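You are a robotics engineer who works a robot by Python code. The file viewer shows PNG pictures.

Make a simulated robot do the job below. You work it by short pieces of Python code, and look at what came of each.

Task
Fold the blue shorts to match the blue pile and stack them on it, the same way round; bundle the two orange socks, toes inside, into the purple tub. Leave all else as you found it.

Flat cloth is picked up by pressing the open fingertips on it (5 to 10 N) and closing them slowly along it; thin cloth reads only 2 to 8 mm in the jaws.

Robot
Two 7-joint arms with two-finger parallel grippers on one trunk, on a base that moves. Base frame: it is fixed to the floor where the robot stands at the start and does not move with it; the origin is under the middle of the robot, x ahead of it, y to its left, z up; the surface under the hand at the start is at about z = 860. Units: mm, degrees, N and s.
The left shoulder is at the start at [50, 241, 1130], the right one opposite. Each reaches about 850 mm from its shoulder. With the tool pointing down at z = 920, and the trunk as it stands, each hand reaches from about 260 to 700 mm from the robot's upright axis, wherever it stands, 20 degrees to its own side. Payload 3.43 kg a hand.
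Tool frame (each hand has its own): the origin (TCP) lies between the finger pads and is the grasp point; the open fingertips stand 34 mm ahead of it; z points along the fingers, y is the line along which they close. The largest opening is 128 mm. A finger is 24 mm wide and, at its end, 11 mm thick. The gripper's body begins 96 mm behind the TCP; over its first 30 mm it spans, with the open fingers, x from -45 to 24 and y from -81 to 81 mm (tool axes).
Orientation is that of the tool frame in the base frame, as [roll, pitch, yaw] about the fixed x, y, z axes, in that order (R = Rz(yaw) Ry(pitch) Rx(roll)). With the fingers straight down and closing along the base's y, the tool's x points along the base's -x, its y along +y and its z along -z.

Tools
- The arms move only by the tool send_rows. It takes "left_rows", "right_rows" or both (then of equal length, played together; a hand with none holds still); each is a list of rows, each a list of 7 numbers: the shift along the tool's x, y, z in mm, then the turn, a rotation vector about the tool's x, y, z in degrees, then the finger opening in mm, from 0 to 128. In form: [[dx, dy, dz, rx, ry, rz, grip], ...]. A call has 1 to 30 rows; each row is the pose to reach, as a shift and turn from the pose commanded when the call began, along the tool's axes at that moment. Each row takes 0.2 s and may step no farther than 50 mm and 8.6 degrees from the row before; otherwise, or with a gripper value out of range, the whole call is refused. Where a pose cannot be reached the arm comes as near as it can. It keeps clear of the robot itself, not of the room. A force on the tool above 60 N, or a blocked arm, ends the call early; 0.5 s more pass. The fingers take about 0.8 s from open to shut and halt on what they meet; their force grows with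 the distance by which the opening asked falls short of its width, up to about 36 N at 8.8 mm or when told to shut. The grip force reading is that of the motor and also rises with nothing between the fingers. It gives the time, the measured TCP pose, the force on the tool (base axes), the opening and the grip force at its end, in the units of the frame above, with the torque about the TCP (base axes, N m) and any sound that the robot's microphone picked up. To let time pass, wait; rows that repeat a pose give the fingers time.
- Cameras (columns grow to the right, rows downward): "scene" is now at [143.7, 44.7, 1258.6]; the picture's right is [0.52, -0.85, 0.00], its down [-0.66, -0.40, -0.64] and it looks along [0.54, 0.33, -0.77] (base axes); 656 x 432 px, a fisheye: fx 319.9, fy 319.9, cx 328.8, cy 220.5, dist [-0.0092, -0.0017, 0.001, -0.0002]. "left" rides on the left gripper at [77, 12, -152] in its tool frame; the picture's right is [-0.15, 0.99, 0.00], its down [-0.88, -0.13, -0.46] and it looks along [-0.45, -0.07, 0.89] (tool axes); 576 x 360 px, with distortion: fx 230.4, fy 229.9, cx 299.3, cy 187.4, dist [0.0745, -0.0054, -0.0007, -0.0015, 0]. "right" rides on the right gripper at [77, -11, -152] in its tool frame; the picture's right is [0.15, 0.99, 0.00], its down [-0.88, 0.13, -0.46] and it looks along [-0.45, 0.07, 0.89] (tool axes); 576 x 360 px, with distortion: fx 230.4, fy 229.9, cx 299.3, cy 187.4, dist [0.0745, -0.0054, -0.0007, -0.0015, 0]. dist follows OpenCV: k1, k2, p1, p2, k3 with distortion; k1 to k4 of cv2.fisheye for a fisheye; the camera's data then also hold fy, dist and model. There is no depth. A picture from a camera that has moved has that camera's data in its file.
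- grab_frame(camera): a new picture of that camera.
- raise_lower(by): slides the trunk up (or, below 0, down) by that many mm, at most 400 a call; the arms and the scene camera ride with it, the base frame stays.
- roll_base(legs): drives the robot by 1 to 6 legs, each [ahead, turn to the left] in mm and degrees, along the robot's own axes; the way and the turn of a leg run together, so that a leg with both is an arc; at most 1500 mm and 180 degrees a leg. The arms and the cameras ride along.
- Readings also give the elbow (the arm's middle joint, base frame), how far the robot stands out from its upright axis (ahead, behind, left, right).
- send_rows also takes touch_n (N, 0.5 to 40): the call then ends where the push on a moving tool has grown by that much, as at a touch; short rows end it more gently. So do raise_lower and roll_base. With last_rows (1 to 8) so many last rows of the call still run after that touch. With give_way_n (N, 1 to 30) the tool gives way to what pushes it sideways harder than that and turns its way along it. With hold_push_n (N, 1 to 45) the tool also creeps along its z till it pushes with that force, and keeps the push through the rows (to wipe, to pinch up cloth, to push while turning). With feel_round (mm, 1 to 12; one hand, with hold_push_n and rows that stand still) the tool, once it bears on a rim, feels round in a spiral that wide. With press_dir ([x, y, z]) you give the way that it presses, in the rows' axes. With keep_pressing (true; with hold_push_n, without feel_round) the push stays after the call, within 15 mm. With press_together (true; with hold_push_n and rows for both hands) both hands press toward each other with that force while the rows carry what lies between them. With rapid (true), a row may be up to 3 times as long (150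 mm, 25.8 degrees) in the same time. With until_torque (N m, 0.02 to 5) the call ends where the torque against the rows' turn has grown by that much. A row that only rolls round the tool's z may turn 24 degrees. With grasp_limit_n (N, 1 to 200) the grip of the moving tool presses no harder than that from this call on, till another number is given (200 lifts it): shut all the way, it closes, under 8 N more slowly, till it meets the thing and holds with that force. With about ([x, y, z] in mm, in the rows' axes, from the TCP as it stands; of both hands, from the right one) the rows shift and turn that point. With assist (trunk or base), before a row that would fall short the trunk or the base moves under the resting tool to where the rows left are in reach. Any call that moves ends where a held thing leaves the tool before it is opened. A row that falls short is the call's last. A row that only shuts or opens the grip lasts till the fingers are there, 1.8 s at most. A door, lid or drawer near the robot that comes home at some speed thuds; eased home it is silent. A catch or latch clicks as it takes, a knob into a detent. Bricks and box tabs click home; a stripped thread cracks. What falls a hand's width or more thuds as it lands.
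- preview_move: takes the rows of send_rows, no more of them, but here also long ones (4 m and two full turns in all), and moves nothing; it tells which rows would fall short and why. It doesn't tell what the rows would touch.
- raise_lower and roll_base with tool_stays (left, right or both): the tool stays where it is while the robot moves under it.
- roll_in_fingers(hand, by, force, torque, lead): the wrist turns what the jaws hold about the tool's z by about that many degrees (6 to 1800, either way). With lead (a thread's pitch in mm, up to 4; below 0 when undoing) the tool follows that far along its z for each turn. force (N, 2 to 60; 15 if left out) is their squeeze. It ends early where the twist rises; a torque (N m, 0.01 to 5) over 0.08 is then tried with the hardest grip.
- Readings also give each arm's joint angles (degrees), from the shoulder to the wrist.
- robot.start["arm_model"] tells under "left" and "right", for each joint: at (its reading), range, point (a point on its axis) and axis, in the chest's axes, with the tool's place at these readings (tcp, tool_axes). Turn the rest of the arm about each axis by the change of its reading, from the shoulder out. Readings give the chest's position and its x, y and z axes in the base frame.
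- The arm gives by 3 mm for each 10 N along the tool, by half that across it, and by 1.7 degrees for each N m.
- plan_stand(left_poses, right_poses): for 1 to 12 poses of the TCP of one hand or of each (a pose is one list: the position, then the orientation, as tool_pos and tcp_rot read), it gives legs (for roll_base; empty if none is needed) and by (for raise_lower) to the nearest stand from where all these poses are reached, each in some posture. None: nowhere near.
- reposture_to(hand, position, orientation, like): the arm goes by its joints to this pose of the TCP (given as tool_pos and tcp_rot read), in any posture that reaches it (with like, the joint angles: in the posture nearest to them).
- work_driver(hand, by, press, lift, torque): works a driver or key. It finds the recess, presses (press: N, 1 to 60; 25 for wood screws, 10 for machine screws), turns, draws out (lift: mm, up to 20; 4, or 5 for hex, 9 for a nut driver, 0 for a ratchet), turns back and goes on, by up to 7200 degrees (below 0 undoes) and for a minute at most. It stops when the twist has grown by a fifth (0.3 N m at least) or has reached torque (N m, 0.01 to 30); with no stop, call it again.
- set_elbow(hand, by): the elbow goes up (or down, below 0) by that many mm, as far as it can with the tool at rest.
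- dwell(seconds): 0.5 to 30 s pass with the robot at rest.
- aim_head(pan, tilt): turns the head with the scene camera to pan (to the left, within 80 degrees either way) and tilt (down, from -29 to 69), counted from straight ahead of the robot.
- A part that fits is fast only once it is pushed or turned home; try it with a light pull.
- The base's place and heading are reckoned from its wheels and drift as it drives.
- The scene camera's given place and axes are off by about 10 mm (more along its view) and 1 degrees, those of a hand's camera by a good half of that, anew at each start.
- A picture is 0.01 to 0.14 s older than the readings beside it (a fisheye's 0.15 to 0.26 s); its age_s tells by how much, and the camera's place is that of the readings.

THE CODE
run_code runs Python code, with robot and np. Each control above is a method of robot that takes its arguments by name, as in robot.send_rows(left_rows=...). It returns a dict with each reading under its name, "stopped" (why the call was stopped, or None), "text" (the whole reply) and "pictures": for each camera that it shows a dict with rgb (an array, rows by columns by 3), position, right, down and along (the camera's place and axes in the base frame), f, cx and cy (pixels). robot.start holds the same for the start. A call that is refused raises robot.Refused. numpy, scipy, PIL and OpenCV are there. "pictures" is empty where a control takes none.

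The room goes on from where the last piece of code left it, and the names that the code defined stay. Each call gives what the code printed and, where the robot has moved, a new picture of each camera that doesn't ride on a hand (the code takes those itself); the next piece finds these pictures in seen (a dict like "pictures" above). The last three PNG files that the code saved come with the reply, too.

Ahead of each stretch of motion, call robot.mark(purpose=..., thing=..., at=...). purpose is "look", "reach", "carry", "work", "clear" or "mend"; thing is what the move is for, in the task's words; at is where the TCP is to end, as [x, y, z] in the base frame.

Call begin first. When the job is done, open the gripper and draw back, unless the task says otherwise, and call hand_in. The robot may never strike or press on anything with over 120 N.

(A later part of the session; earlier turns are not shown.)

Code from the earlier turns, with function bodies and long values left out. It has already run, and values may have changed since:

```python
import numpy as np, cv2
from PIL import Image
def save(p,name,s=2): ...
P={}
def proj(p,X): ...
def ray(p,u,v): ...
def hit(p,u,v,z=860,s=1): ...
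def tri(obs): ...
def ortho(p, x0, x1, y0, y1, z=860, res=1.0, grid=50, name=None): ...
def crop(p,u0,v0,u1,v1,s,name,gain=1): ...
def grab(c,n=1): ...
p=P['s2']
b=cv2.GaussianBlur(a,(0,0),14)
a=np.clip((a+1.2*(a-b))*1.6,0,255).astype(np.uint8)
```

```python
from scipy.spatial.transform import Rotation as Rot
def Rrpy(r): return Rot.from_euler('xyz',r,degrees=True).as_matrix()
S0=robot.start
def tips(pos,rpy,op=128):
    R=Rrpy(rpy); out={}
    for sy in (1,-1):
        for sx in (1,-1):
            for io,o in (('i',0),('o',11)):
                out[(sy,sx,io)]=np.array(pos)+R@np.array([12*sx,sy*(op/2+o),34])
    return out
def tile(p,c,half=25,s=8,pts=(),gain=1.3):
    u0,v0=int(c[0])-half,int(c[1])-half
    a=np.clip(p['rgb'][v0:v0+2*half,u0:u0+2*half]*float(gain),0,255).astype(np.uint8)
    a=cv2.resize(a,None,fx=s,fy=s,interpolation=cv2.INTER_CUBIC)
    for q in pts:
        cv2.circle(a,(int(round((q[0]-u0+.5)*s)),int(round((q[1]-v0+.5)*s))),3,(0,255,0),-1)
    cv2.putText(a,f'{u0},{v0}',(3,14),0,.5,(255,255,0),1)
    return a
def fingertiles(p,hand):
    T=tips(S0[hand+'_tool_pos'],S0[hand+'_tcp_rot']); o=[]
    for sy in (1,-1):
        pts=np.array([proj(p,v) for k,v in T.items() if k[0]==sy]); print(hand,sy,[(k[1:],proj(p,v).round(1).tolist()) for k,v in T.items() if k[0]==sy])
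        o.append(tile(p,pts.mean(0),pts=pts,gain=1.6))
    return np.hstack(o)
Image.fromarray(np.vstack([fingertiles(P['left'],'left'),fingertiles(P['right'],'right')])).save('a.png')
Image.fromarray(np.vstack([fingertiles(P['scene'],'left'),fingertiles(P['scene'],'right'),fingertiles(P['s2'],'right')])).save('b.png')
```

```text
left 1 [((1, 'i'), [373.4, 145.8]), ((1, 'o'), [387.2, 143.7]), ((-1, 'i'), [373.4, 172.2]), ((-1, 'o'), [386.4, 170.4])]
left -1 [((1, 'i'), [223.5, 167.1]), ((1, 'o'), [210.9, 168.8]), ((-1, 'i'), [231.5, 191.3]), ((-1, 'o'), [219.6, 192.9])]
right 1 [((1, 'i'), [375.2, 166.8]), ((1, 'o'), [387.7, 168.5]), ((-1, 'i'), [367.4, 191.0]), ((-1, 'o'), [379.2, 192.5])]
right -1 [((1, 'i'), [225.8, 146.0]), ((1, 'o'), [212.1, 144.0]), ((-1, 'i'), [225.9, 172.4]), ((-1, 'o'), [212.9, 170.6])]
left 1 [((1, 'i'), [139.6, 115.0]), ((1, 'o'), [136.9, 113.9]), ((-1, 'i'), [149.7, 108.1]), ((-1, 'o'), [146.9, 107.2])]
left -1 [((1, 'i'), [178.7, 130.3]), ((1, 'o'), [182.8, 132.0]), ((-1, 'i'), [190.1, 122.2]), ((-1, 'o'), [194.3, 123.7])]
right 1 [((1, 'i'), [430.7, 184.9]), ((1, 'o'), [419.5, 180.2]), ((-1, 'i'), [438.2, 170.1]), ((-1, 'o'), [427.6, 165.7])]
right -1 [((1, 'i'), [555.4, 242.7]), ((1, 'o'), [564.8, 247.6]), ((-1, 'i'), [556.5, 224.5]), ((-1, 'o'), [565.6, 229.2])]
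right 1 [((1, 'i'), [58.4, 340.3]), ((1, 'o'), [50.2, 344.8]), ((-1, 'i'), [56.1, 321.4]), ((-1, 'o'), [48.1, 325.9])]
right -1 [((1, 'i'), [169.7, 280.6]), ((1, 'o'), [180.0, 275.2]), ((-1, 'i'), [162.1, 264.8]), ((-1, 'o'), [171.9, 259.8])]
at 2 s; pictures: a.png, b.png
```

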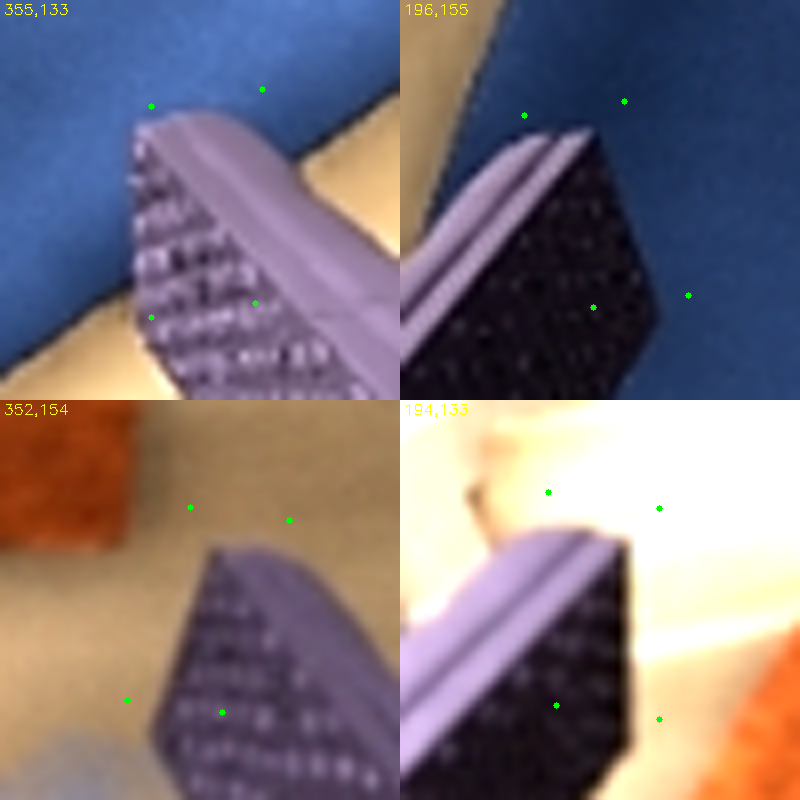

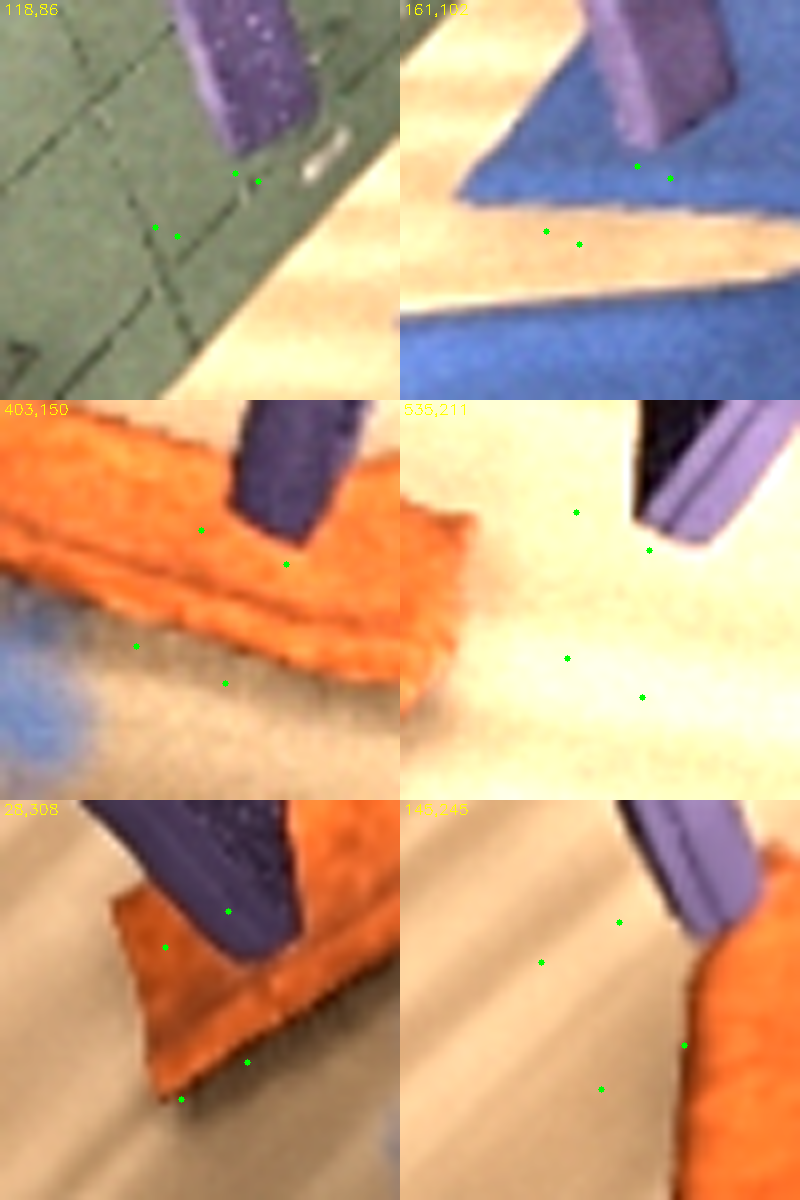

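```python
from scipy.optimize import least_squares
CAL={c:np.zeros(6) for c in ('scene','left','right')}
def applycal(p,e):
    q=dict(p); B=np.stack([p['right'],p['down'],p['along']],1)
    q['position']=p['position']+B@e[:3]
    B2=B@Rot.from_rotvec(e[3:],degrees=True).as_matrix()
    q['right'],q['down'],q['along']=B2.T; return q
RAW=dict(P); CAMOF={'scene':'scene','s2':'scene','left':'left','right':'right'}
TL=tips(S0['left_tool_pos'],S0['left_tcp_rot']); TR=tips(S0['right_tool_pos'],S0['right_tcp_rot'])
known=[('left',TL[1,1,'i'],371.4,147.9),('left',TL[1,-1,'i'],371.5,174.4),('left',TL[-1,1,'i'],219.9,170.5),('left',TL[-1,-1,'i'],228,194.1),
('right',TR[1,1,'i'],378.1,172),('right',TR[1,-1,'i'],370.3,196),('right',TR[-1,1,'i'],222.1,150),('right',TR[-1,-1,'i'],222.6,175.6),
('scene',TL[1,1,'i'],147.5,105.1),('scene',TL[1,-1,'i'],157.8,99.3),('scene',TL[-1,1,'o'],191.8,120.5),('scene',TL[-1,-1,'o'],202.8,113.4),('scene',TL[-1,1,'i'],187.8,118.6),
('scene',TR[1,1,'i'],440.3,168),('scene',TR[1,1,'o'],430.8,162.6),('scene',TR[-1,1,'i'],563.9,225.5),('scene',TR[-1,1,'o'],572.6,229.3),
('s2',TR[1,1,'i'],65.4,324.4),('s2',TR[-1,1,'i'],181.8,262.4)]
def h(u,v): return ((u+.5)/2-.5,(v+.5)/2-.5)
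shared={'crotch':[('scene',*h(430,266)),('left',*h(692,389))],
'hemN':[('scene',*h(313,285)),('left',*h(849,259))],
'hemF':[('scene',*h(337,253)),('left',*h(882,324))],
'wseam':[('scene',*h(577,265)),('left',*h(535,487)),('right',*h(968,486))],
'cuff':[('scene',*h(772,444)),('left',*h(160,420)),('right',*h(738,344)),('s2',*h(208,759))],
'cuffb':[('scene',*h(745,505)),('right',*h(744,274)),('s2',*h(240,823))],
'toe1':[('scene',*h(1060,428)),('right',*h(468,459))],
'toe2':[('scene',*h(1089,451)),('right',*h(434,443)),('s2',*h(419,493))],
'cuff2':[('scene',*h(745,278)),('right',*h(789,515)),('s2',*h(84,641))],
'cuff2b':[('scene',*h(724,314)),('s2',*h(96,691))],
'toe3':[('scene',*h(988,286)),('s2',*h(250,452))],
'toe4':[('scene',*h(1013,305)),('s2',*h(276,447))],
'wcorner':[('scene',*h(606,362)),('right',*h(906,378))],
'tcorner':[('s2',*h(679,358)),('right',*h(50,416))],
'legfoot':[('s2',*h(640,714)),('right',*h(428,250))],
}
def fitcal(known,shared,verbose=True):
    names=list(shared); X0=[tri([(RAW[k],u,v,1) for k,u,v in shared[n]])[0] for n in names]
    def res(x):
        E={c:x[6*i:6*i+6] for i,c in enumerate(('scene','left','right'))}
        Q={k:applycal(RAW[k],E[CAMOF[k]]) for k in CAMOF}
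        r=[]
        for k,X,u,v in known: r+=list((proj(Q[k],X)-[u,v])/.8)
        for i,n in enumerate(names):
            X=x[18+3*i:21+3*i]
            for k,u,v in shared[n]: r+=list((proj(Q[k],X)-[u,v])/(2 if n=='legfoot' else .8))
            if n=='legfoot': r.append(X[2]/10)
            elif not n.startswith('_'): r.append((X[2]-865)/8)
        r+=list(E['scene']/[8,8,12,1,1,1])+list(E['left']/[4,4,7,.6,.6,.6])+list(E['right']/[4,4,7,.6,.6,.6])
        return np.array(r)
    s=least_squares(res,np.r_[np.zeros(18),np.ravel(X0)],loss='soft_l1')
    for i,c in enumerate(('scene','left','right')): CAL[c]=s.x[6*i:6*i+6]; print(c,CAL[c].round(2))
    if verbose:
        for i,n in enumerate(names): print(n,s.x[18+3*i:21+3*i].round(1))
    print('rms',np.sqrt(np.mean(s.fun**2)),'max',np.abs(s.fun).max())
    return s
s=fitcal(known,shared)
for k in CAMOF: P[k]=applycal(RAW[k],CAL[CAMOF[k]])
ortho(P['scene'],100,1000,-300,1000,z=864,name='b.png')
ortho(P['s2'],100,1100,-900,300,name='c.png')
```

```text
scene [-9.89 14.93 -2.2  -0.29 -0.35 -0.08]
left [ 3.26 -2.69  2.07 -0.09 -0.27  0.26]
right [ 0.58 -4.76  7.83 -0.14 -0.09 -0.24]
crotch [480.5 564.8 861.3]
hemN [390.5 678.2 863.5]
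hemF [444.8 705.9 863.8]
wseam [561.7 415.2 860.1]
cuff [440.7 138.6 863.1]
cuffb [377.5 127.6 865.8]
toe1 [606.  -96.1 862.2]
toe2 [ 589.5 -129.2  865.5]
cuff2 [627.1 250.3 864.9]
cuff2b [560.9 240.8 865.1]
toe3 [786.4  12.2 862.5]
toe4 [765.2 -20.4 865.8]
wcorner [452.  301.  861.2]
tcorner [ 605.3 -461.6  863.2]
legfoot [ 6.282e+02 -4.024e+02  2.000e-01]
rms 0.5360977968921172 max 2.4565847626021764
at 2 s; pictures: b.png, c.png
```

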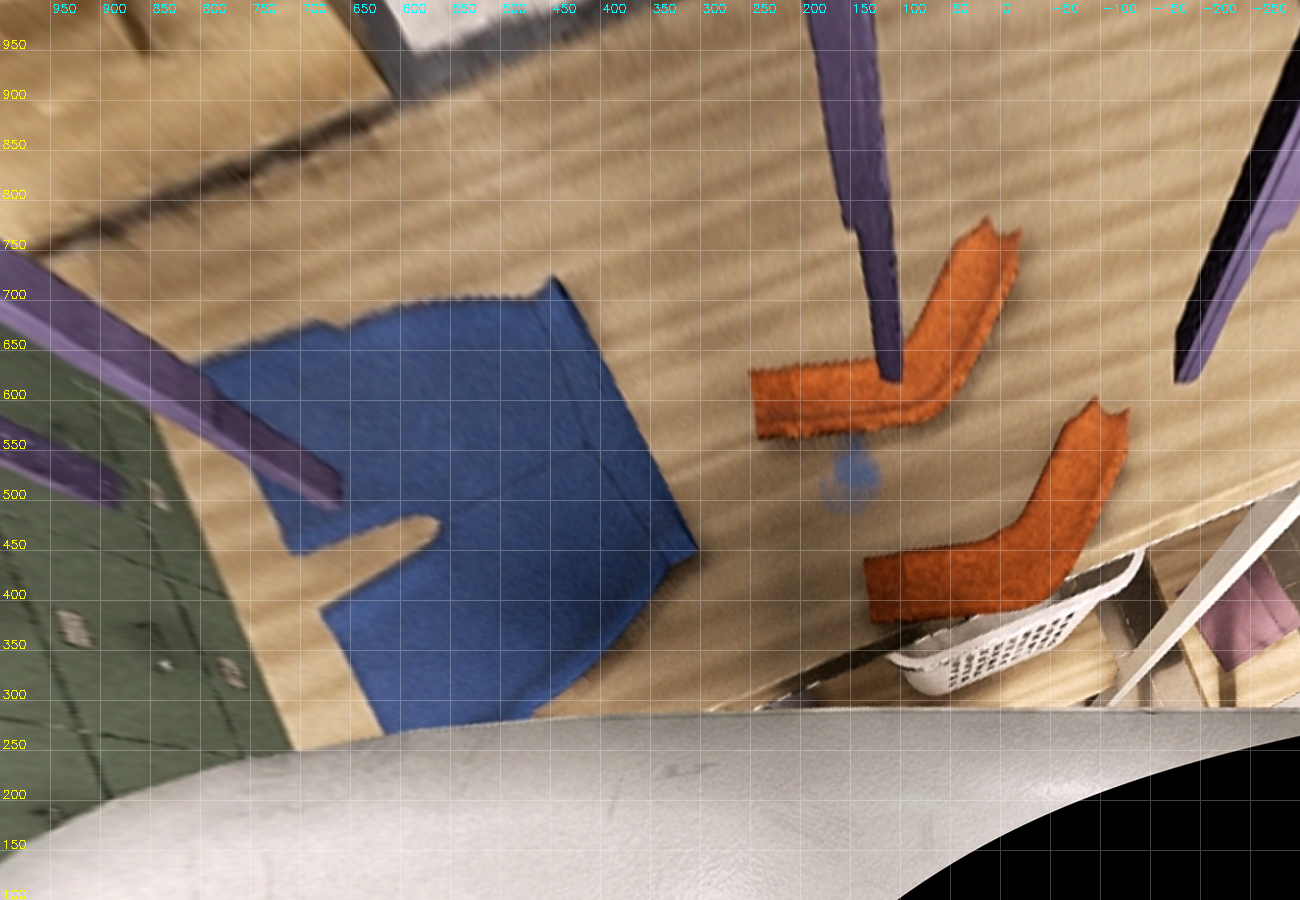

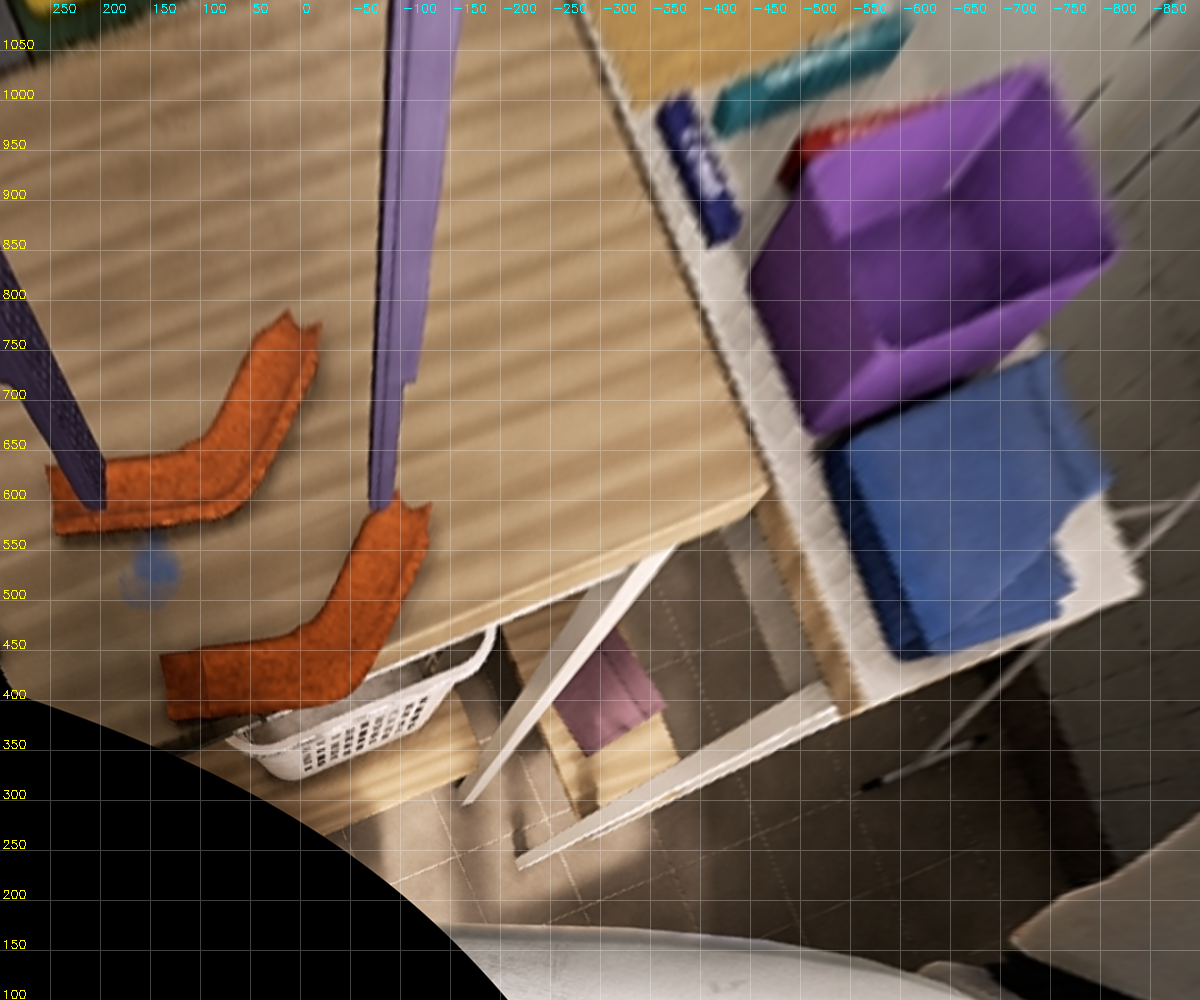

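```python
ST=dict(robot.start)
def upd(r,show=True):
    ST.update({k:v for k,v in r.items() if k not in('pictures',)})
    if show:
        print('t',ST['clock'],'stopped',r.get('stopped'),'base',ST['robot x, y, heading'],'chest',ST['chest position'])
        for hd in('left','right'):
            print(' ',hd,ST[hd+'_tool_pos'],ST[hd+'_tcp_rot'],'F',ST[hd+'_force'],'open',ST[hd+'_opening'],'gf',ST[hd+'_finger_force'],'q',ST[hd+'_joint angles'])
    return r
def look(c,n=3,key=None):
    raw=grab(c,n)
    if key: RAW[key]=raw; CAMOF[key]=c
    p=applycal(raw,CAL[c])
    if key: P[key]=p
    return p
robot.mark(purpose="look",thing="blue pile",at=[372.6,6.2,1191.8])
r=upd(robot.raise_lower(by=90)); print(r['text'])
p=look('scene',12,'s3'); look('left',3,'l3'); look('right',4,'r3')
print(p['position'],P['s2']['position'])
def sharp(p,u0,v0,u1,v1,s,gain=1.5,k=1.0):
    a=p['rgb'][v0:v1,u0:u1].astype(np.float32)
    a=cv2.resize(a,None,fx=s,fy=s,interpolation=cv2.INTER_LANCZOS4)
    b=cv2.GaussianBlur(a,(0,0),1.4*s); return np.clip((a+k*(a-b))*gain,0,255).astype(np.uint8)
Image.fromarray(sharp(p,335,145,460,235,10)).save('a.png')
save(P['l3'],'b.png')
```

```text
t 3.5 stopped None base [-1.1, 2.5, -0.1] chest [0.2, 0.1, 1220.2]
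  left [365.6, 503.5, 1132.8] [180.0, -0.1, 180.0] F [0.2, -1.7, -1.2] open 128.0 gf 0.0 q [0.1, 109.2, 9.7, 96.4, 110.3, -97.1, 9.3]
  right [372.7, 6.2, 1190.7] [180.0, 0.0, -180.0] F [0.3, -0.3, 1.0] open 128.0 gf 0.3 q [122.2, 11.8, -89.4, 91.1, -58.3, 96.1, -98.8]
clock: 3.5
left_tool_pos: [365.6, 503.5, 1132.8]
left_tcp_rot: [180.0, -0.1, 180.0]
left_force: [0.2, -1.7, -1.2]
left_torque: [0.43, 0.05, -0.13]
left_opening: 128.0
left_finger_force: 0.0
left_joint angles: [0.1, 109.2, 9.7, 96.4, 110.3, -97.1, 9.3]
left_elbow: [70.0, 533.0, 1325.0]
right_tool_pos: [372.7, 6.2, 1190.7]
right_tcp_rot: [180.0, 0.0, -180.0]
right_force: [0.3, -0.3, 1.0]
right_torque: [-0.04, -0.09, 0.07]
right_opening: 128.0
right_finger_force: 0.3
right_joint angles: [122.2, 11.8, -89.4, 91.1, -58.3, 96.1, -98.8]
right_elbow: [310.0, -285.0, 1384.0]
trunk travel left (down, up): [-391.0, 10.0]
robot x, y, heading: [-1.1, 2.5, -0.1]
stands out: [420.0, 280.0, 600.0, 340.0]
chest position: [0.2, 0.1, 1220.2]
chest axes: [[1.0, 0.0, -0.0002], [0.0, 1.0, -0.0001], [0.0002, 0.0001, 1.0]]
head pan, tilt: [-40.0, 40.0]
[ 141.81474666  -47.16305097 1355.28676848] [ 141.61630307  -47.26305097 1265.1870344 ]
at 3 s; pictures: scene, a.png, b.png
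```

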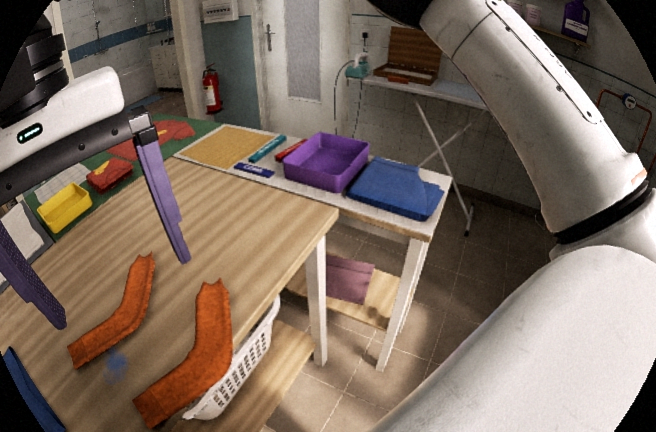

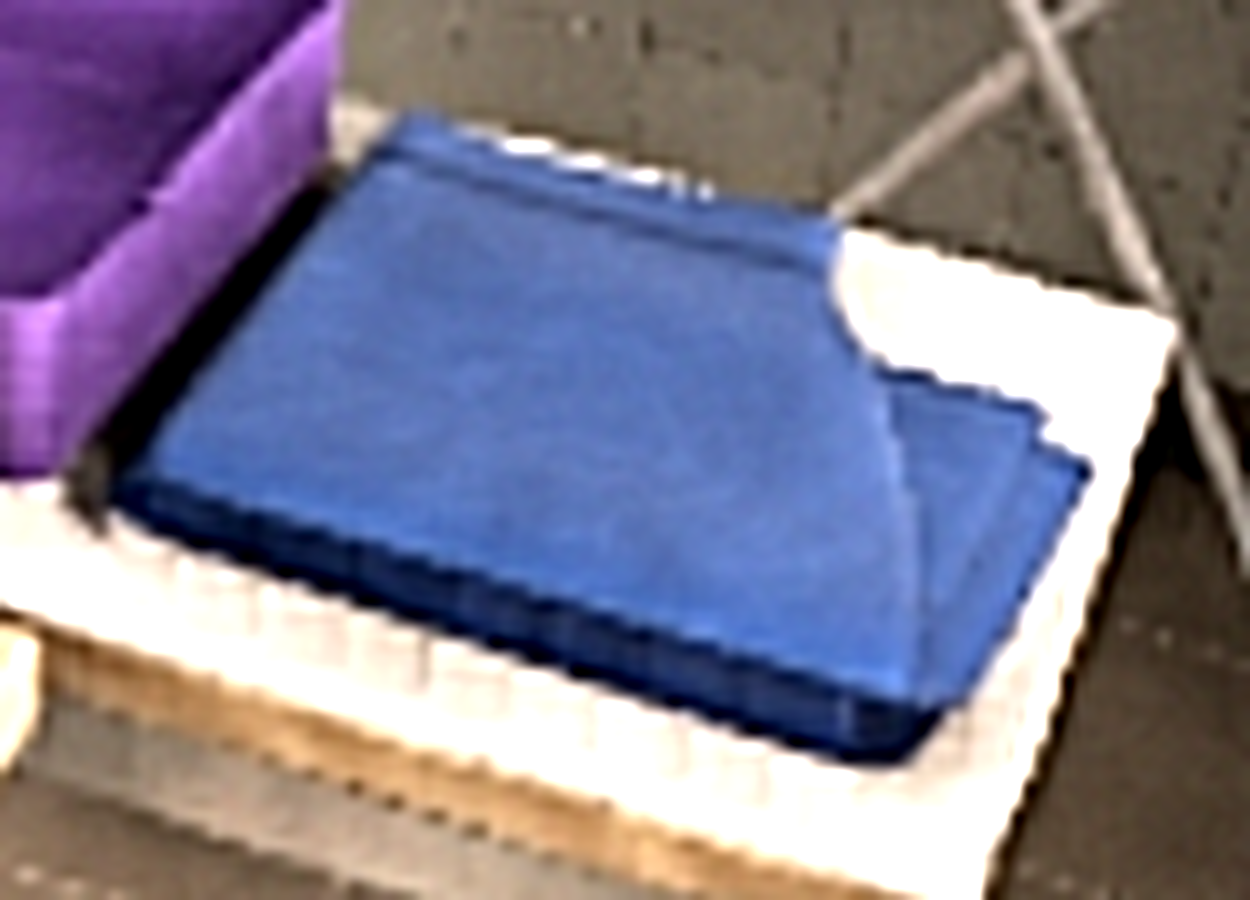

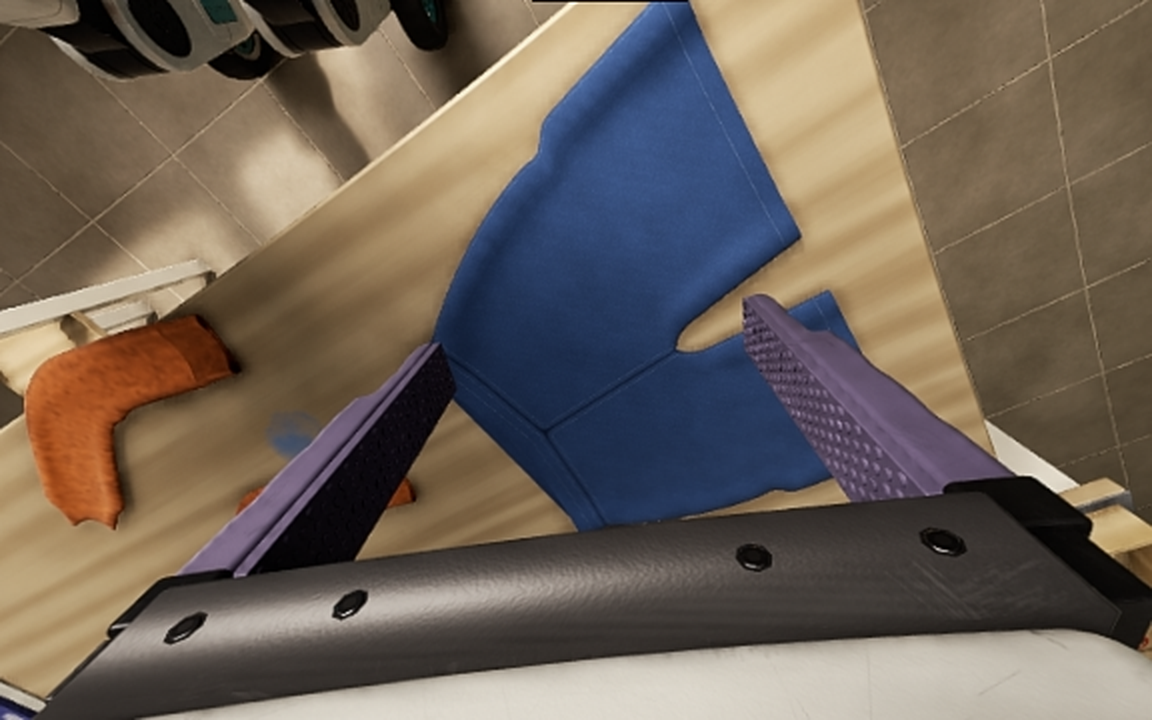

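```python
TH=np.radians(23.1); U=np.array([np.cos(TH),np.sin(TH),0]); V=np.array([-np.sin(TH),np.cos(TH),0]); Z=np.array([0,0,1.])
RT=np.stack([U,V,Z],1)   # table axes -> base
def uv(X): return (RT.T@np.asarray(X,float))
def xy(q): return RT@np.asarray(q,float)
def tp(p):
    q=dict(p)
    for k in('position','right','down','along'): q[k]=RT.T@p[k]
    return q
A={'seamC':((372,125),(370,152)),'seamH':((828,240),(833,272)),'wC':((378,92),(408,112)),'wH':((835,192),(842,218)),'foldC':((112,412),(148,465)),'foldH':((935,640),(915,698)),'legLo':((1118,432),(1092,468)),'legUp':((1063,378),(1042,405)),'tab':((1197,320),(1178,322))}
for k,(a,b) in A.items():
    X,e=tri([(P['s2'],a[0]+3400,a[1]+1200,10),(P['s3'],b[0]+3350,b[1]+1450,10)]); print(k,uv(X).round(),e)
# plane sweep on the pile and side table
def g(p,z,box):
    im=ortho(tp(p),*box,z=z,res=1,grid=0).astype(np.float32); im=np.log(im+10); return im-cv2.GaussianBlur(im,(0,0),15)
for name,box in dict(waistseam=(260,350,-930,-860),legs=(140,215,-900,-800),tabcorner=(110,220,-1000,-920),tabfront=(120,330,-700,-660),tubbase=(380,520,-740,-690),maincorner=(350,450,-670,-600),sock=(430,560,-370,-200)).items():
    zs=np.arange(820,925,2.5); c=[]
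    for z in zs:
        a=g(P['s2'],z,box);b=g(P['s3'],z,box); c.append((a*b).sum()/np.sqrt((a*a).sum()*(b*b).sum()))
    print(name,zs[np.argmax(c)],round(max(c),2))
ortho(tp(P['s3']),50,750,-1100,-550,z=860,res=.7,name='a.png')
ortho(tp(P['l3']),300,950,-150,650,z=863,res=.7,name='b.png')
```

```text
seamC [ 367. -873.  901.] [4.3, 4.3]
seamH [ 235. -889.  892.] [0.3, 0.3]
wC [ 377. -922.  889.] [0.3, 0.3]
wH [ 240. -920.  893.] [0.4, 0.4]
foldC [ 376. -728.  878.] [0.3, 0.3]
foldH [ 169. -725.  879.] [0.0, 0.0]
legLo [ 146. -840.  884.] [1.0, 1.0]
legUp [ 165. -875.  877.] [1.3, 1.3]
tab [ 136. -980.  855.] [1.4, 1.4]
waistseam 880.0 0.61
legs 887.5 0.93
tabcorner 852.5 0.68
tabfront 860.0 0.92
tubbase 870.0 0.96
maincorner 832.5 0.91
sock 860.0 0.79
at 3 s; pictures: a.png, b.png
```

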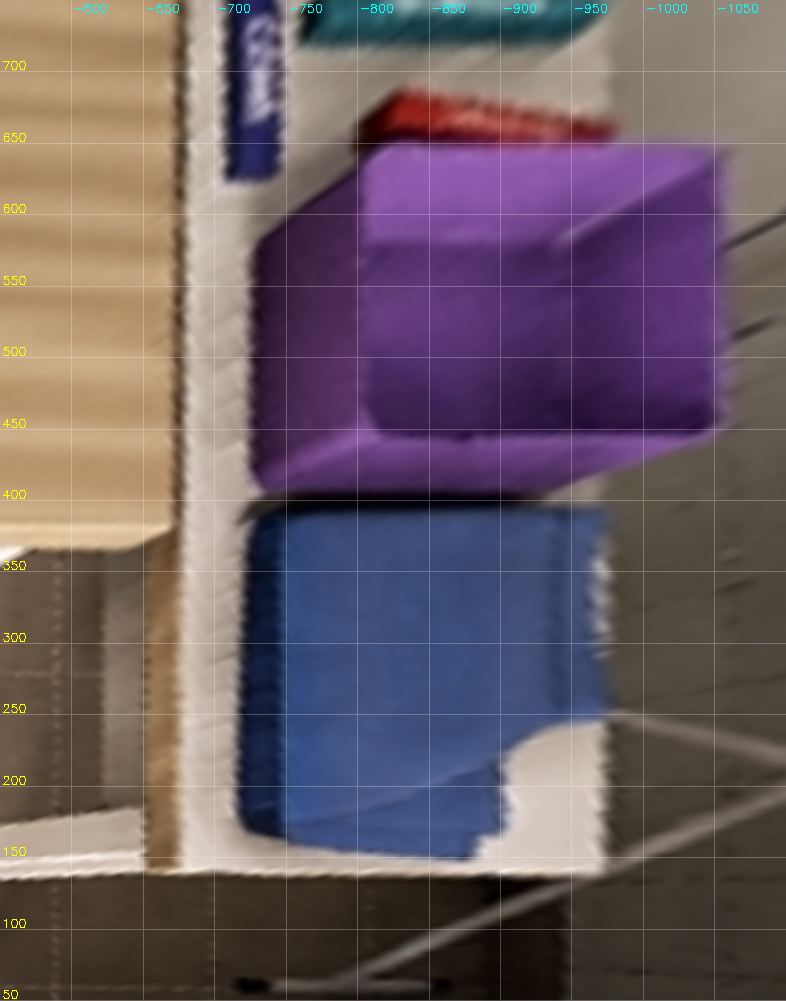

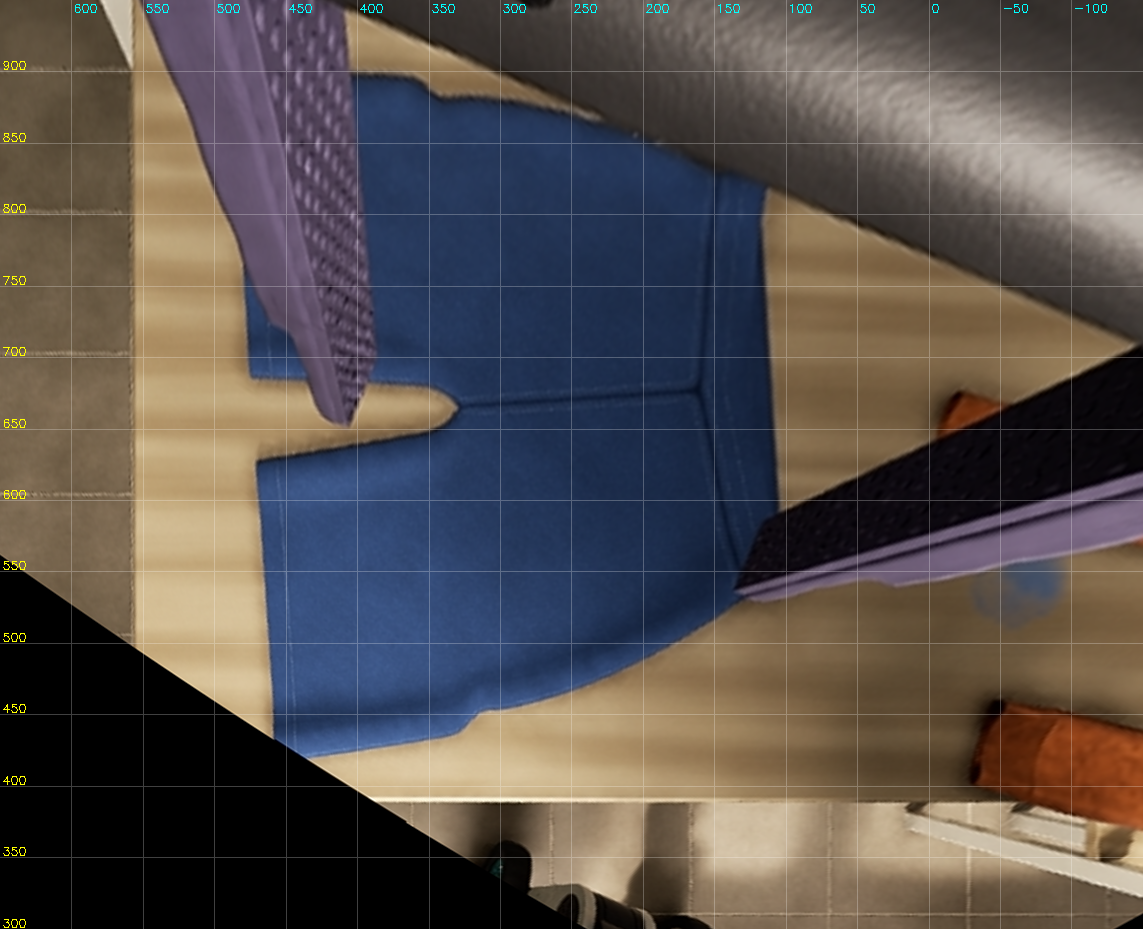

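```python
print('cabinet foot',[uv(hit(P['scene'],u,v,0,2)).round() for u,v in [(205,348),(260,290),(330,215)]])
print('cab top',[uv(hit(P['scene'],u,v,900,2)).round() for u,v in [(0,300),(150,165),(230,100)]])
AM=robot.start['arm_model']
def fk(hand,q,full=False):
    m=AM[hand]; R=np.eye(3); t=np.zeros(3); pts=[]
    for i in range(7):
        p=R@np.array(m['point'][i])+t; a=R@np.array(m['axis'][i]); a/=np.linalg.norm(a); pts.append(p)
        Ri=Rot.from_rotvec(a*np.radians(q[i]-m['at'][i])).as_matrix()
        R=Ri@R; t=Ri@(t-p)+p
    pos=R@np.array(m['tcp'])+t; Rt=R@np.array(m['tool_axes']).T
    return (pos,Rt,pts) if full else (pos,Rt)
def ik(hand,pos,R,q0,w=0.02):
    rg=np.array(AM[hand]['range']); q0=np.clip(q0,rg[:,0]+2.1,rg[:,1]-2.1)
    def f(q):
        p,Rq=fk(hand,q); return np.r_[p-pos,Rot.from_matrix(Rq@R.T).as_rotvec(degrees=True)*3,w*(q-q0)]
    s=least_squares(f,q0,bounds=(rg[:,0]+2,rg[:,1]-2)); return s.x,np.linalg.norm(s.fun[:6])
def Rz(d): return Rot.from_euler('z',d,degrees=True).as_matrix()
def toolR(xhead,tilt=0,roll=0):
    # fingers down; tool x (camera side) has heading xhead; tilt>0 leans the wrist to the camera side; roll>0 leans the wrist to +y_tool
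    R=Rz(xhead)@np.diag([1.,-1,-1])
    return R@Rot.from_euler('y',-tilt,degrees=True).as_matrix()@Rot.from_euler('x',roll,degrees=True).as_matrix()
print(toolR(180).round(2), toolR(0,20,0)[:,2], toolR(0,0,20)[:,2],toolR(0)[:,1])
SA=4.6; SO=np.array([683,112,0.]); 
def sh(a,b,z): return xy(SO+Rz(SA)@np.array([a,b,0])+Z*z)
HA=23.1+SA
def inchest(X,R,base,zc=1220):
    B=Rz(base[2]); return B.T@(X-np.array([base[0],base[1],zc])),B.T@R
for bu,bv,hd in [(160,290,21),(160,290,25),(170,290,22)]:
    b=xy([bu,bv,0]); base=(b[0],b[1],hd); print('base',np.round(base))
    for hand,sg,r,bb,q in [('left',1,209,333,ST['left_joint angles']),('right',-1,118,25,ST['right_joint angles'])]:
        q=np.array(q)
        for ph in (0,45,90,135,180):
            c=np.cos(np.radians(ph)); s_=np.sin(np.radians(ph))
            R=toolR(HA+sg*(90+25*c),25); X=sh(r*c,bb,867+.85*r*s_)-34*R[:,2]
            q,e=ik(hand,*inchest(X,R,base),q); print(' ',hand,ph,q.round(),round(e,1),fk(hand,q,True)[2][3].round())
```

```text
cabinet foot [array([1346., 1853.,    0.]), array([1681., 1800.,    0.]), array([2220., 1774.,    0.])]
cab top [array([ 573., 1244.,  900.]), array([ 998., 1183.,  900.]), array([1324., 1215.,  900.])]
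[[-1.  0.  0.]
 [ 0.  1.  0.]
 [ 0.  0. -1.]] [-0.34202014  0.         -0.93969262] [ 0.          0.34202014 -0.93969262] [ 0. -1.  0.]
base [ 33. 330.  21.]
  left 0 [-64. 145.  30.  84. 144. -18. -48.] 98.1 [291. 411.  98.]
  left 45 [-64. 145.  46.  73. 139. -49. -50.] 19.9 [292. 407. 102.]
  left 90 [-50. 135.  46.  97. 137. -59. -54.] 0.0 [235. 450. 137.]
  left 135 [-46. 124.  41. 125. 126. -53. -55.] 0.0 [192. 491. 118.]
  left 180 [-63. 128.  32. 131. 104. -34. -53.] 0.0 [236. 478.  77.]
  right 0 [ 107.   21. -145.   85.  -95.   14. -170.] 68.6 [ 336. -341.   69.]
  right 45 [ 118.   26. -145.   98.  -98.   17. -170.] 79.4 [ 307. -369.  120.]
  right 90 [ 126.   35. -145.  116. -111.   22. -170.] 97.7 [ 272. -407.  141.]
  right 135 [ 124.   36. -145.  129. -123.   29. -170.] 110.8 [ 271. -415.  131.]
  right 180 [ 112.   36. -145.  128. -135.   30. -170.] 107.4 [ 295. -414.   82.]
base [ 33. 330.  25.]
  left 0 [-64. 145.  33.  87. 138. -17. -44.] 123.5 [291. 410.  99.]
  left 45 [-64. 145.  48.  79. 136. -42. -47.] 42.8 [292. 407. 103.]
  left 90 [-55. 140.  51.  92. 138. -60. -55.] 0.0 [260. 426. 134.]
  left 135 [-51. 129.  47. 121. 128. -53. -57.] 0.0 [220. 471. 121.]
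  left 180 [-64. 135.  34. 128. 110. -33. -57.] 0.0 [262. 451.  85.]
  right 0 [ 108.   27. -145.   88.  -96.   15. -170.] 64.5 [ 322. -373.   70.]
  right 45 [ 119.   33. -145.  101.  -99.   20. -170.] 76.4 [ 290. -400.  116.]
  right 90 [ 127.   41. -145.  119. -111.   27. -170.] 97.1 [ 254. -434.  133.]
  right 135 [ 125.   41. -145.  132. -122.   34. -170.] 111.8 [ 256. -438.  124.]
  right 180 [ 112.   41. -145.  130. -134.   35. -170.] 108.2 [ 281. -434.   77.]
base [ 43. 333.  22.]
  left 0 [-64. 145.  31.  86. 142. -18. -47.] 97.7 [291. 411.  98.]
  left 45 [-64. 145.  47.  75. 138. -48. -49.] 19.5 [292. 407. 103.]
  left 90 [-50. 135.  47.  98. 136. -59. -53.] 0.0 [235. 450. 136.]
  left 135 [-46. 124.  43. 126. 125. -53. -54.] 0.0 [194. 490. 117.]
  left 180 [-64. 129.  33. 132. 102. -34. -51.] 0.0 [238. 477.  75.]
  right 0 [ 108.   23. -145.   88.  -95.   14. -170.] 64.8 [ 331. -353.   72.]
  right 45 [ 119.   29. -145.  101.  -98.   18. -170.] 76.2 [ 300. -380.  121.]
  right 90 [ 127.   37. -145.  119. -111.   24. -170.] 95.7 [ 265. -417.  140.]
  right 135 [ 125.   38. -145.  131. -122.   31. -170.] 109.2 [ 266. -421.  132.]
  right 180 [ 113.   37. -145.  130. -134.   33. -170.] 105.7 [ 292. -418.   83.]
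at 3 s; pictures: none, as the robot has not moved
```

```python
rng=np.random.default_rng(0)
def margin(hand,q):
    rg=np.array(AM[hand]['range']); return np.minimum(q-rg[:,0],rg[:,1]-q).min()
def ikall(hand,pos,R,n=25):
    rg=np.array(AM[hand]['range']); out=[]
    for i in range(n):
        q,e=ik(hand,pos,R,rng.uniform(rg[:,0]*.7,rg[:,1]*.7),w=0.01)
        if e<1.5: out.append(q)
    return sorted(out,key=lambda q:-margin(hand,q))
b=xy([160,290,0]); base=(b[0],b[1],22)
for hand,sg,r,bb in [('left',1,209,333),('right',-1,118,25)]:
  for cam in ('out','in'):
    def pose(ph):
        c=np.cos(np.radians(ph)); s_=np.sin(np.radians(ph))
        R=toolR(HA+sg*(90+25*c),25) if cam=='out' else toolR(HA+sg*(90+25*c)+180,-25)
        return sh(r*c,bb,867+.85*r*s_)-34*R[:,2],R
    sol=ikall(hand,*inchest(*pose(0),base),20)
    print(hand,cam,len(sol))
    for q in sol[:6]: print('    ',q.round(),fk(hand,q,True)[2][3].round())
    if sol:
        q=sol[0]
        for ph in (45,90,135,180):
            q,e=ik(hand,*inchest(*pose(ph),base),q); print(' ',ph,q.round(),round(e,1),fk(hand,q,True)[2][3].round())
```

```text
left out 17
     [ 67.   5.  -6.  25.  30. -80. -63.] [ 343.  268. -100.]
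     [ 68.   8. -17.  25.  40. -79. -61.] [343. 276. -98.]
     [ 68.   8. -18.  25.  41. -79. -61.] [343. 277. -98.]
     [ 81.  16. -95.  25. -66.  64. 123.] [349. 308. -51.]
     [  71.   12.  -44.   25. -114.   74.  123.] [343. 295. -87.]
     [  68.    8.  -18.   25. -139.   79.  119.] [343. 277. -98.]
  45 [  62.    8.   -5.   61.   34. -110.  -55.] 0.0 [ 331.  283. -126.]
  90 [  59.   33.  -28.   96.   80. -113.  -37.] 0.0 [ 287.  401. -123.]
  135 [  40.   41.  -24.  124.   90. -112.  -37.] 0.0 [ 218.  438. -171.]
  180 [ 17.  47. -30. 130.  75. -96. -53.] 0.0 [ 132.  462. -202.]
left in 17
     [ 77.  16. -76.  25. -84.  68. -56.] [346. 307. -65.]
     [ 74.  15. -64.  25.  85. -70. 124.] [345. 304. -74.]
     [  69.   11.  -32.   25. -125.   77.  -59.] [343. 288. -93.]
     [ 77.  16. -77.  25. -83.  67. -56.] [347. 307. -64.]
     [ 68.   1.  14.  25.  10. -82. 113.] [ 344.  251. -100.]
     [  71.   12.  -43.   25. -115.   74.  -57.] [343. 295. -87.]
  45 [ 85.  33. -75.  61. -84.  79. -41.] 0.0 [319. 395. -21.]
  90 [ 86.  50. -72.  96. -76.  86. -38.] 0.0 [263. 467.  -9.]
  135 [ 79.  63. -73. 124. -74.  79. -42.] 0.0 [206. 509. -26.]
  180 [ 63.  65. -84. 130. -92.  66. -49.] 0.0 [184. 514. -65.]
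right out 19
     [ 75.  26. -82.  53.  97. -66. -49.] [ 330. -357.  -71.]
     [ 74.  25. -78.  53.  94. -67. -48.] [ 328. -356.  -76.]
     [  84.   25. -102.   53.  -65.   58.  129.] [ 337. -356.  -33.]
     [ 69.  24. -67.  53. -95.  72. 131.] [ 324. -350.  -97.]
     [ 73.  25. -75.  53. -88.  69. 132.] [ 327. -355.  -82.]
     [ 64.  21. -53.  53.  74. -78. -50.] [ 320. -338. -120.]
  45 [ 81.  32. -80.  66.  99. -74. -48.] 0.0 [ 319. -391.  -40.]
  90 [ 82.  42. -78.  82. 104. -81. -57.] 0.0 [ 293. -433.  -32.]
  135 [ 77.  49. -79.  96. 105. -82. -68.] 0.0 [ 266. -460.  -44.]
  180 [ 70.  50. -83.  98. 101. -77. -76.] 0.0 [ 254. -464.  -71.]
right in 17
     [ 80.  26. -93.  53. -73.  61. -50.] [ 334. -358.  -49.]
     [ 77.  26. -86.  53. -80.  64. -49.] [ 331. -358.  -63.]
     [ 75.  26. -82.  53. -83.  66. -49.] [ 330. -357.  -70.]
     [ 71.  25. -71.  53. -92.  70. -48.] [ 326. -353.  -90.]
     [ 69.  24. -68.  53. -94.  72. -49.] [ 325. -351.  -95.]
     [  85.   25. -104.   53.  -63.   57.  -52.] [ 338. -355.  -29.]
  45 [ 87.  33. -92.  66. -72.  68. -49.] 0.0 [ 321. -392.  -14.]
  90 [ 89.  42. -91.  82. -69.  75. -59.] 0.0 [ 293. -435.   -3.]
  135 [ 86.  49. -92.  96. -69.  76. -70.] 0.0 [ 268. -462.  -15.]
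  180 [ 79.  50. -95.  98. -74.  71. -77.] 0.0 [ 262. -465.  -42.]
at 3 s; pictures: none, as the robot has not moved
```

```python
def simlegs(legs,st=None):
    x,y,hd=st if st is not None else ST['robot x, y, heading']
    for L,t in legs:
        c=L if abs(t)<1e-6 else 2*L/np.radians(t)*np.sin(np.radians(t)/2)
        x+=c*np.cos(np.radians(hd+t/2)); y+=c*np.sin(np.radians(hd+t/2)); hd+=t
    return np.array([x,y,hd])
b=xy([170,290,0]); goal=np.array([b[0],b[1],21.])
def mk(x): 
    t2=goal[2]-ST['robot x, y, heading'][2]-x[0]
    return [[0,float(x[0])],[float(x[1]),0],[float(80*abs(np.radians(t2))),float(t2)]]
s=least_squares(lambda x:(simlegs(mk(x))-goal)[:2],[90,250]); legs=np.round(mk(s.x),1).tolist(); print(legs,simlegs(legs))
robot.mark(purpose="reach",thing="blue shorts",at=xy([865,461,1000]).round().tolist())
r=upd(robot.roll_base(legs=legs))
r=upd(robot.aim_head(pan=3,tilt=52),False)
p=look('scene',4,'s4'); save(p,'a.png')
ortho(tp(p),300,1000,-300,650,z=863,res=.8,name='b.png')
```

```text
[[0.0, 91.8], [254.0, 0.0], [98.7, -70.7]] [ 42.65190506 333.43558673  21.        ]
t 16.6 stopped stopped in leg 3: the robot was blocked (the scanner: something stands in the base's way); the commanded pose is now the measured one base [25.4, 328.7, 26.2] chest [27.6, 329.6, 1220.1]
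  left [130.9, 943.2, 1133.5] [-180.0, 0.0, -153.6] F [-0.1, -1.3, -0.2] open 128.0 gf 0.0 q [0.1, 109.2, 9.8, 96.3, 110.3, -97.2, 9.2]
  right [358.6, 500.5, 1191.7] [179.9, 0.1, -153.6] F [0.2, -0.9, 0.2] open 128.0 gf 0.1 q [122.2, 11.9, -89.3, 91.1, -58.2, 96.2, -98.8]
at 18 s; pictures: scene, a.png, b.png
```

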